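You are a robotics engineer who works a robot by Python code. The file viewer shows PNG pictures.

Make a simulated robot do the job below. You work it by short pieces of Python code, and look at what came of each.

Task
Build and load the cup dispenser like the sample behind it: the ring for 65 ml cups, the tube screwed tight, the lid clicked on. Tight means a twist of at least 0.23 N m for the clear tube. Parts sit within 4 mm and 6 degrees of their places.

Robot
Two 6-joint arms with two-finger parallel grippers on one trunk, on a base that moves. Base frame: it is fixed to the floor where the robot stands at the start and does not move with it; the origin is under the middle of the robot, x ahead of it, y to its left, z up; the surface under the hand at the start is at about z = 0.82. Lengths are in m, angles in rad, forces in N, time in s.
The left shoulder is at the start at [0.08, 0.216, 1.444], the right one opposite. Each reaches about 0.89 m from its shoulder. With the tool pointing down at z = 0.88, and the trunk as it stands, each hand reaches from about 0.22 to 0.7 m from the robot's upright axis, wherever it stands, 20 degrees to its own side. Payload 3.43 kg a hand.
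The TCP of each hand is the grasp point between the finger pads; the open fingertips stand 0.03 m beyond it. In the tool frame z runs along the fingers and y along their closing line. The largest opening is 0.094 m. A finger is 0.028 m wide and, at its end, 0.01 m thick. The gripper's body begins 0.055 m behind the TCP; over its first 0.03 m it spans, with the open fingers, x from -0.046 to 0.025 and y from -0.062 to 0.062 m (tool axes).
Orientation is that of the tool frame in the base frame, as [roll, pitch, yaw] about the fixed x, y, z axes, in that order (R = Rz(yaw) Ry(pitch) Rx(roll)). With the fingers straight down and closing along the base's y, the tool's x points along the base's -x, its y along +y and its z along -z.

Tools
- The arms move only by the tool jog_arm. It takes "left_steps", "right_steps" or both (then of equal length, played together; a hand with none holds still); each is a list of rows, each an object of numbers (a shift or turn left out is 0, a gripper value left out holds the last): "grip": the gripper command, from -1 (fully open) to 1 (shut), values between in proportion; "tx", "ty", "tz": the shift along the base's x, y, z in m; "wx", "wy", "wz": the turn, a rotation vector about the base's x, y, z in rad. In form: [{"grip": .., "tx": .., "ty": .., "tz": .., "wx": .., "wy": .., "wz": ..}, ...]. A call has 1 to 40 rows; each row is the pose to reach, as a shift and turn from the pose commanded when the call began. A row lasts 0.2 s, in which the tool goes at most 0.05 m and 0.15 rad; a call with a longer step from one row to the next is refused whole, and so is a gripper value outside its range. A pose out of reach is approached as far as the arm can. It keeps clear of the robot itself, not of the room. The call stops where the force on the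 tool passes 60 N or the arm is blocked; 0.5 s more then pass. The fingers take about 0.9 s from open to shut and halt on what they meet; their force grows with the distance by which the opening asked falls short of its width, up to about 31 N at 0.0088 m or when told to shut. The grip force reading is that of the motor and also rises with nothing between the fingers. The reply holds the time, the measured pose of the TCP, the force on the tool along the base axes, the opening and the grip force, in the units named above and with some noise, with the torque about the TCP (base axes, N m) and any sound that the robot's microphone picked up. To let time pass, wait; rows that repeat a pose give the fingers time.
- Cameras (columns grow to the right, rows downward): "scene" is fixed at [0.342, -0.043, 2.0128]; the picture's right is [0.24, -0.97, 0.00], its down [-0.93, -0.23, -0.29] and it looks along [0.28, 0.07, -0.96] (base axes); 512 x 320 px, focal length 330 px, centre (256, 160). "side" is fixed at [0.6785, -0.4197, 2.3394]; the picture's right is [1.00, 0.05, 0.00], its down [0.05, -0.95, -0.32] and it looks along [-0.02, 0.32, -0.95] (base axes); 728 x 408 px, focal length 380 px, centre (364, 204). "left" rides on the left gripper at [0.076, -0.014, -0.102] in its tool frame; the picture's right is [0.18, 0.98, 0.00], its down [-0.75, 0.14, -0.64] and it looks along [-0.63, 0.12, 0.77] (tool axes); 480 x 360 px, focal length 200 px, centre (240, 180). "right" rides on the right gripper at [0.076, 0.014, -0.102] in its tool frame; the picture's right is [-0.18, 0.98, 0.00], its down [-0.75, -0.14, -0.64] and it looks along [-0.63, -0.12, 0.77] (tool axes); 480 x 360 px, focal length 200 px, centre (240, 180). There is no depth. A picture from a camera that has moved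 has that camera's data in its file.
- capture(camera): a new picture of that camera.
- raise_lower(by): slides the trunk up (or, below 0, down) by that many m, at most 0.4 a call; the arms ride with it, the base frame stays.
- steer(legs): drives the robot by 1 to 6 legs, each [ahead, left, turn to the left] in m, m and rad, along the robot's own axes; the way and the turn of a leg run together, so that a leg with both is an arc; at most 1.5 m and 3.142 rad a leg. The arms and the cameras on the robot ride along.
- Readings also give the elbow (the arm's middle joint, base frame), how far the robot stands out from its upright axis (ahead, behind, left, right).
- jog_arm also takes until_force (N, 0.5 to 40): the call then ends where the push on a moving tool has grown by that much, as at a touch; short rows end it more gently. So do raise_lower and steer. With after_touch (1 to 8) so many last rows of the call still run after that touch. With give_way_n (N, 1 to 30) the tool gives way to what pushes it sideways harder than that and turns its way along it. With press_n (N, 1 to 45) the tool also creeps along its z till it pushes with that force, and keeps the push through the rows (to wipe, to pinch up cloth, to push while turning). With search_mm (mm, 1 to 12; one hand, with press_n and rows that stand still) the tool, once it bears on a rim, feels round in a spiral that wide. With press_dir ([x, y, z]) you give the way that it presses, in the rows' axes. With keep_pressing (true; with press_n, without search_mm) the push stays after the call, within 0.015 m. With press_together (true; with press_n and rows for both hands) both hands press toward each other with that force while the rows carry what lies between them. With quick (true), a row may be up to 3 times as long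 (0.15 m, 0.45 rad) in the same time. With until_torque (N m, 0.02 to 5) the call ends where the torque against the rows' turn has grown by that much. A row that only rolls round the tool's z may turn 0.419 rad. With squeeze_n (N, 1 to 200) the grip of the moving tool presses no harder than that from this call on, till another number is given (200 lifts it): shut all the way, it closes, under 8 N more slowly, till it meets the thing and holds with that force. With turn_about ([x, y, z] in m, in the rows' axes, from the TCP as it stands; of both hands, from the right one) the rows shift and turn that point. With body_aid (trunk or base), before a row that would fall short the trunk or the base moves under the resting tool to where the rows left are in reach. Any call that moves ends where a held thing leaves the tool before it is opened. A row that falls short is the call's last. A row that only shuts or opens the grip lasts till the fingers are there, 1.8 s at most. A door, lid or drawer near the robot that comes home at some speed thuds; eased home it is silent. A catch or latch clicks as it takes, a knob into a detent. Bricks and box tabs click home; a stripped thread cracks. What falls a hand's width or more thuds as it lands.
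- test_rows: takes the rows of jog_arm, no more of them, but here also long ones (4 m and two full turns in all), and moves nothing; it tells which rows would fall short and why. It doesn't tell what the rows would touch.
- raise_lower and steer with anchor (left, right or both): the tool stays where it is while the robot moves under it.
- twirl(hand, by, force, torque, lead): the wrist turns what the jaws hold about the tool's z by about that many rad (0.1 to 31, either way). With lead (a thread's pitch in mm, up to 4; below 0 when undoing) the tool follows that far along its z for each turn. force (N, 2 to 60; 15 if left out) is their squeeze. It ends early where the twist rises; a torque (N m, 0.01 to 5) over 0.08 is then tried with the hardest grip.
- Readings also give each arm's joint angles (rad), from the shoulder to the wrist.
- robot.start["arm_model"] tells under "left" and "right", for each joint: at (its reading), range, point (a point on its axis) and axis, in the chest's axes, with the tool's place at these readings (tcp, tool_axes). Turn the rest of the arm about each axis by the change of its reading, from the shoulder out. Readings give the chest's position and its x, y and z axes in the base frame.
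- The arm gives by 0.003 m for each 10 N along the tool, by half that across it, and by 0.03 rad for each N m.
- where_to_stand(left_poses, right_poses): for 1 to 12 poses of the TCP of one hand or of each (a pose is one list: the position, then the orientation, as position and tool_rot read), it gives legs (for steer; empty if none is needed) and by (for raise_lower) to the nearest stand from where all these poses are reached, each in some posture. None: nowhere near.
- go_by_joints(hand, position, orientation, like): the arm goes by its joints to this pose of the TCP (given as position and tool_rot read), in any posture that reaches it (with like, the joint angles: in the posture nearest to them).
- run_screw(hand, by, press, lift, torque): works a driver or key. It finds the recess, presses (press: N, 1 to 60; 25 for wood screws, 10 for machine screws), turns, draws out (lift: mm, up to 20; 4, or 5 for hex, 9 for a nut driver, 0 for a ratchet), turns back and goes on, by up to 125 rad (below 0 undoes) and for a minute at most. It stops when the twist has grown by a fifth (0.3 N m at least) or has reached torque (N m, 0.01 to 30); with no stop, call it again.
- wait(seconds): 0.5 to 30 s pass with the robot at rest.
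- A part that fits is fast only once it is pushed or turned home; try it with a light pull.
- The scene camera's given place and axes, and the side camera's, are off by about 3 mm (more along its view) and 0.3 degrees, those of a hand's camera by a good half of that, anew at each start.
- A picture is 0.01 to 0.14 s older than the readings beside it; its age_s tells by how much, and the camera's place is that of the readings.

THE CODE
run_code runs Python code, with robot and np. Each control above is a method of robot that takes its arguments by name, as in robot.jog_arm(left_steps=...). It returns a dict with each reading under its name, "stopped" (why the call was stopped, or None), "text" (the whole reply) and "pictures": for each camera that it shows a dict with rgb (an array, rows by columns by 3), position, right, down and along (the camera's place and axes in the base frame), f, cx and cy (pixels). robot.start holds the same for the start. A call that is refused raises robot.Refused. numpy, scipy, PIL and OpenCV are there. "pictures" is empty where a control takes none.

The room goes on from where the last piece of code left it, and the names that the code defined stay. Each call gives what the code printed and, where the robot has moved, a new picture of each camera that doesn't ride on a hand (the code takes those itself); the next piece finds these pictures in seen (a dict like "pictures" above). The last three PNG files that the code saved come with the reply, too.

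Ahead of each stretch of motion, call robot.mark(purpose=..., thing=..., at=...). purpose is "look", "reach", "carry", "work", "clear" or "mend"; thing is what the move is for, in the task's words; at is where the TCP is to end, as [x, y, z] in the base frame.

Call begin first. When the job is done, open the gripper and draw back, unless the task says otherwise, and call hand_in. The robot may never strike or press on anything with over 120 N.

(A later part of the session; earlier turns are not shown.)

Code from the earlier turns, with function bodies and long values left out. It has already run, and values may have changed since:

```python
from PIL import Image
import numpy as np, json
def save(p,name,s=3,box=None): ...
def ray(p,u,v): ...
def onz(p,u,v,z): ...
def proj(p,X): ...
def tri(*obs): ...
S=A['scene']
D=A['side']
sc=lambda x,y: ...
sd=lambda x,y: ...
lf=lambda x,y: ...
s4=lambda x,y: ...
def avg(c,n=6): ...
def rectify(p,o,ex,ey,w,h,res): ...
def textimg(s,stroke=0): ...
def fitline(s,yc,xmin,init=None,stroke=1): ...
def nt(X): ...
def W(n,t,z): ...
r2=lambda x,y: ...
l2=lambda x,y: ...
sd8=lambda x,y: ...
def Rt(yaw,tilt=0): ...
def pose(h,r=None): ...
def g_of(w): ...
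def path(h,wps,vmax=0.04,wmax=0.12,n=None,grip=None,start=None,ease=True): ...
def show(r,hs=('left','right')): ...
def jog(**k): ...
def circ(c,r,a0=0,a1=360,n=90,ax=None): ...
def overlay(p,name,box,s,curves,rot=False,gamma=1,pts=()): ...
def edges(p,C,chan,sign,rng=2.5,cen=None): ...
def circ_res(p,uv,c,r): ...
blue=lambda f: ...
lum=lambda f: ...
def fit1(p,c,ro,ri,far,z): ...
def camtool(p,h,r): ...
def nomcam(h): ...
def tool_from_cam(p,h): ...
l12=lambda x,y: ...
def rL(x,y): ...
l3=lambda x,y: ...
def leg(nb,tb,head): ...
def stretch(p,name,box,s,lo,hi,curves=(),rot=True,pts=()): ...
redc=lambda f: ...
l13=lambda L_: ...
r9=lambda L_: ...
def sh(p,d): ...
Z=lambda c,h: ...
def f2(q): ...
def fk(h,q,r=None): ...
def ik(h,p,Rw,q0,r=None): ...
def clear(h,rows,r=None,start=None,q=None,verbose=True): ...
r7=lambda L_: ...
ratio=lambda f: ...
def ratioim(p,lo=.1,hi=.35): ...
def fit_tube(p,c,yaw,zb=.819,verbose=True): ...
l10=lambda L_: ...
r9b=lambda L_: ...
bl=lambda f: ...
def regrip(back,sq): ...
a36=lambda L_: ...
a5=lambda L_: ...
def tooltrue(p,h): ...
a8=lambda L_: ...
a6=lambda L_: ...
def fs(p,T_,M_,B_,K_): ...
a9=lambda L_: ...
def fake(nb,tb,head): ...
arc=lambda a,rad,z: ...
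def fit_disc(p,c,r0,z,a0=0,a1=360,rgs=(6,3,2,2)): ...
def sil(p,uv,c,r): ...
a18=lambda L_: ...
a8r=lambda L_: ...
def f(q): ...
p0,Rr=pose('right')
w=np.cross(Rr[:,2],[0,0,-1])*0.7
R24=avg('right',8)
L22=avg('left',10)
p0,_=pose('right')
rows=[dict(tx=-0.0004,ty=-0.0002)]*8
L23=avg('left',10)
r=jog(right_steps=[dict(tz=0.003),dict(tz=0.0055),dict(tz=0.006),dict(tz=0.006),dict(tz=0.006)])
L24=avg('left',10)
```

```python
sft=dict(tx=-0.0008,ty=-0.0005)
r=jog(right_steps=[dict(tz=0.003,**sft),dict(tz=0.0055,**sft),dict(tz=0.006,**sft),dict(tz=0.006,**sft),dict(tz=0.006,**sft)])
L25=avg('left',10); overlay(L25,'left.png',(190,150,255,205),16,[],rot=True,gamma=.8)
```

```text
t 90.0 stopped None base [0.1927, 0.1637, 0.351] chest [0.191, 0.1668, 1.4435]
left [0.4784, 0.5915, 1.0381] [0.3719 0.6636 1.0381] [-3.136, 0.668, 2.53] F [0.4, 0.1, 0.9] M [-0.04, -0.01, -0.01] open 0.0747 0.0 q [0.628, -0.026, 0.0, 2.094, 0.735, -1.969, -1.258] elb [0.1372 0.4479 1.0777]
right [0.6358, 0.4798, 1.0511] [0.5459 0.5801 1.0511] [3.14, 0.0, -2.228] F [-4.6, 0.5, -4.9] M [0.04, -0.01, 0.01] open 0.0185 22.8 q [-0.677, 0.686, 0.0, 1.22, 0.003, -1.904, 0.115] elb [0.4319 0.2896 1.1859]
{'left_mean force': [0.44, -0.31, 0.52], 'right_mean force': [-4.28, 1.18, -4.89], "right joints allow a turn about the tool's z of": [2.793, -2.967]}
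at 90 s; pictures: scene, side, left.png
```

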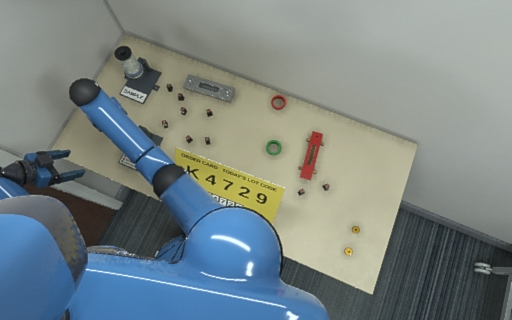

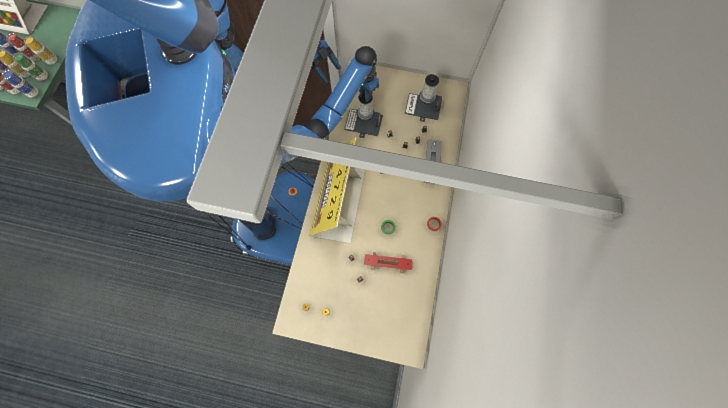

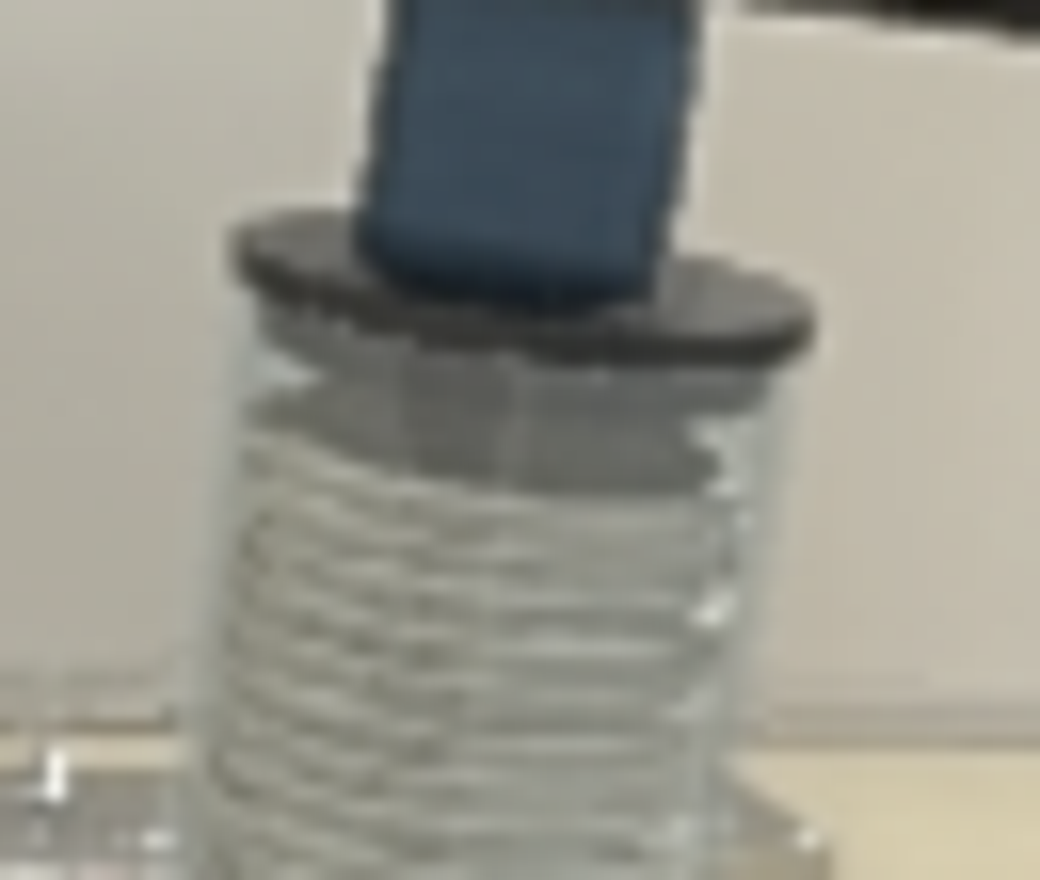

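```python
p0,Rr=pose('right'); end=arc(50,.60,1.095)
rp=path('right',[(arc(68.4,.58,1.075),None),(arc(66,.60,1.098),None),(end,Rt(42))],vmax=0.035,grip=-1)
rows=[dict(grip=g_of(0.045))]+rp
print(clear('right',rows,verbose=False)); t=robot.test_rows(right_steps=rows)['text']; print(t)
if t.startswith('every'):
    robot.mark(purpose='clear',thing='lid',at=end.tolist())
    r=jog(right_steps=rows)
    L26=avg('left',10); S4=avg('scene',8); D4=avg('side',8)
    overlay(L26,'left.png',(170,80,300,215),8,[],rot=True,gamma=.8)
    a=Image.fromarray(S['rgb']).crop((40,25,430,300)).resize((975,688),Image.BICUBIC); b=Image.fromarray(S4['rgb']).crop((40,25,430,300)).resize((975,688),Image.BICUBIC)
    im=Image.new('RGB',(975,1376)); im.paste(a,(0,0)); im.paste(b,(0,688)); im.save('cmp.png')
    a=Image.fromarray(D['rgb']).crop((280,55,480,335)).resize((800,1120),Image.BICUBIC); b=Image.fromarray(D4['rgb']).crop((280,55,480,335)).resize((800,1120),Image.BICUBIC)
    im=Image.new('RGB',(1600,1120)); im.paste(a,(0,0)); im.paste(b,(800,0)); im.save('cmp2.png')
```

```text
(array([0.1434, 0.1427]), array([-0.3524,  0.8166,  0.    ,  1.1147,  0.0009, -1.9313, -0.0316]))
every row is in reach
t 93.7 stopped None base [0.1928, 0.1636, 0.351] chest [0.1923, 0.1664, 1.4437]
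left [0.4783, 0.5895, 1.0368] [0.3721 0.6617 1.0368] [-3.136, 0.668, 2.53] F [0.8, -0.2, 0.5] M [-0.02, 0.0, -0.02] open 0.0747 0.1 q [0.628, -0.026, 0.0, 2.093, 0.735, -1.969, -1.26] elb [0.1315 0.4466 1.0796]
right [0.7988, 0.3783, 1.0955] [0.7236 0.5075 1.0955] [-3.139, 0.003, -2.414] F [-0.3, -0.4, -0.6] M [0.01, 0.02, -0.01] open 0.094 0.0 q [-0.354, 0.819, 0.0, 1.117, -0.002, -1.934, -0.026] elb [0.5219 0.2701 1.2229]
{"right joints allow a turn about the tool's z of": [2.967, -2.967]}
at 94 s; pictures: scene, side, left.png, cmp.png, cmp2.png
```

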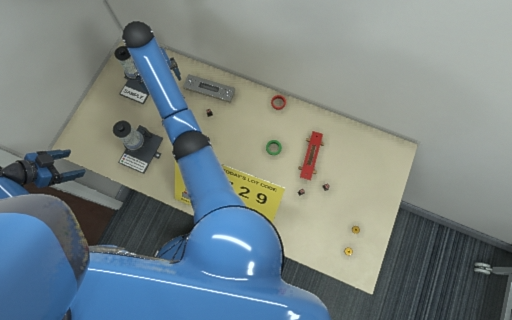

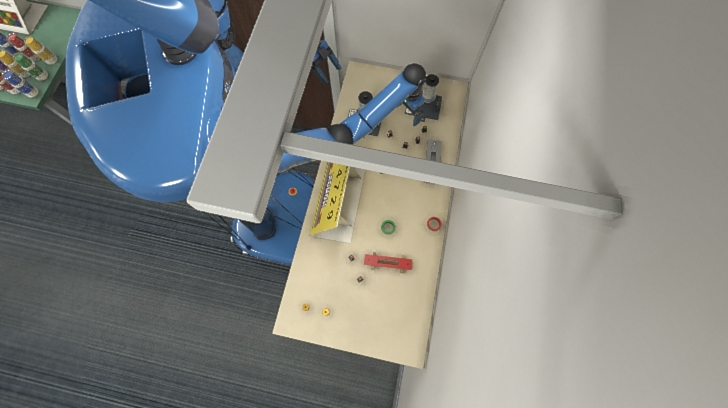

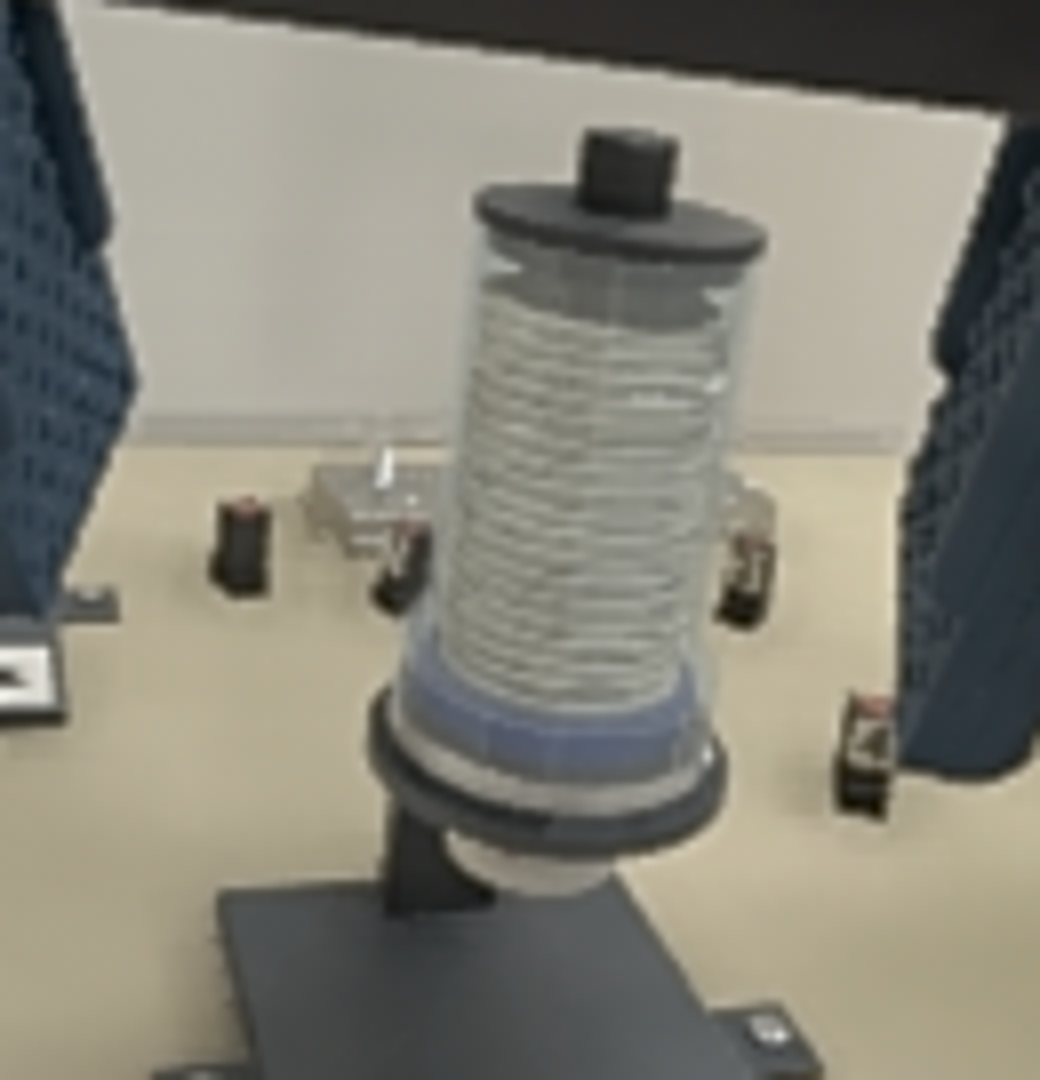

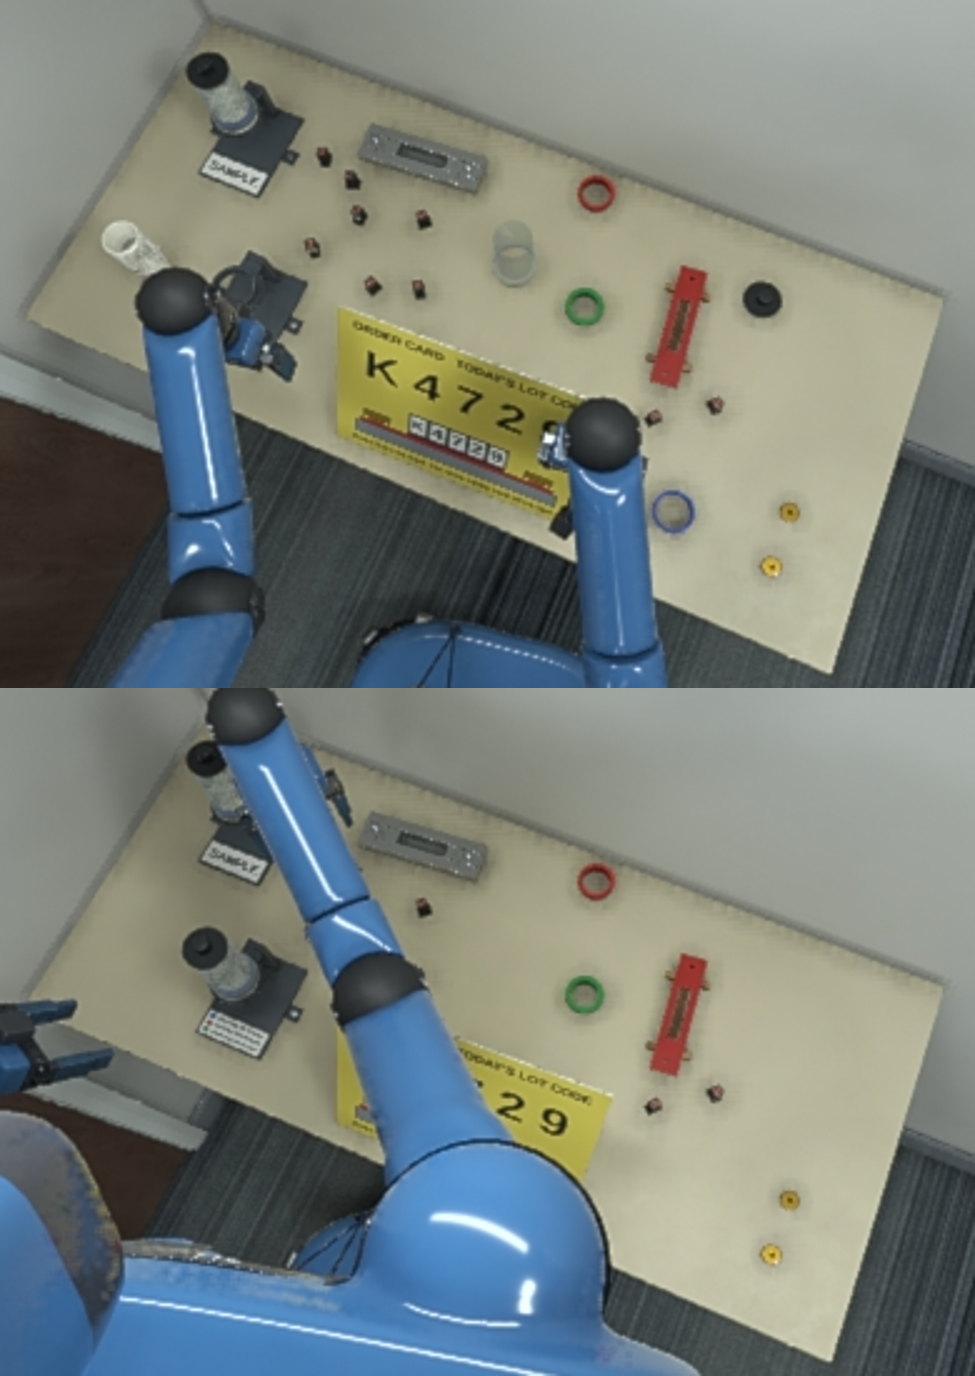

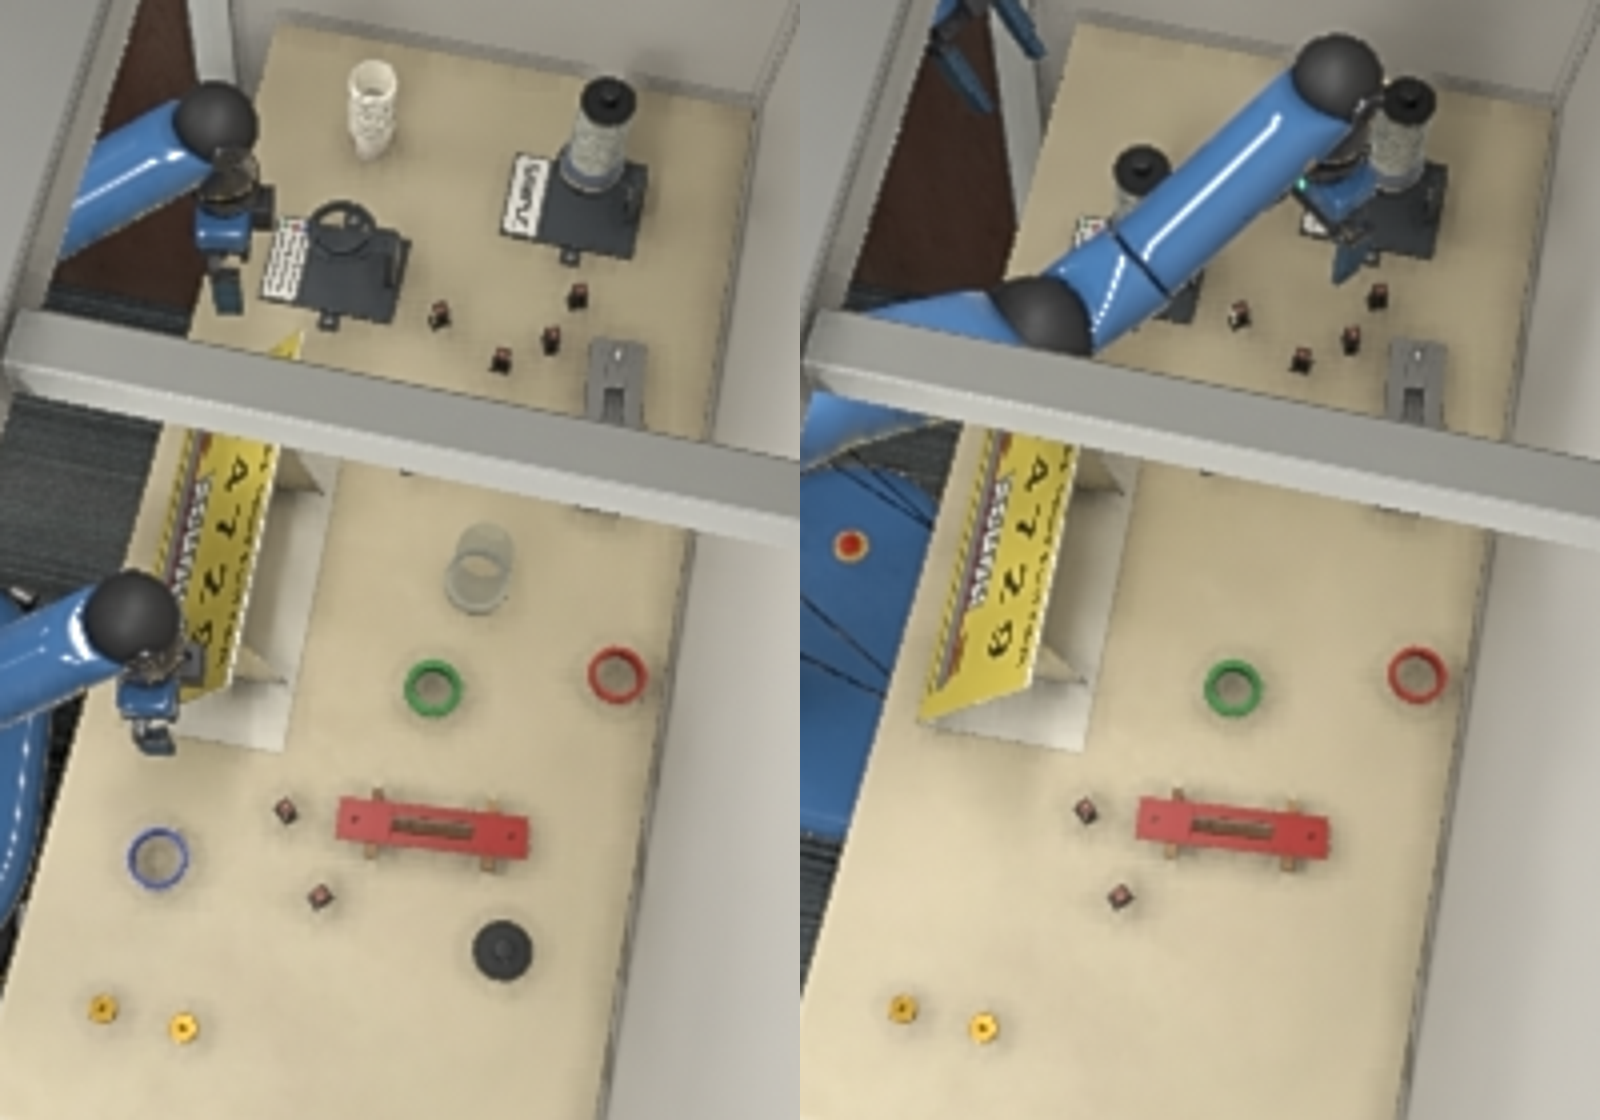

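Request:
hand_in()

```text
Handed in.
```

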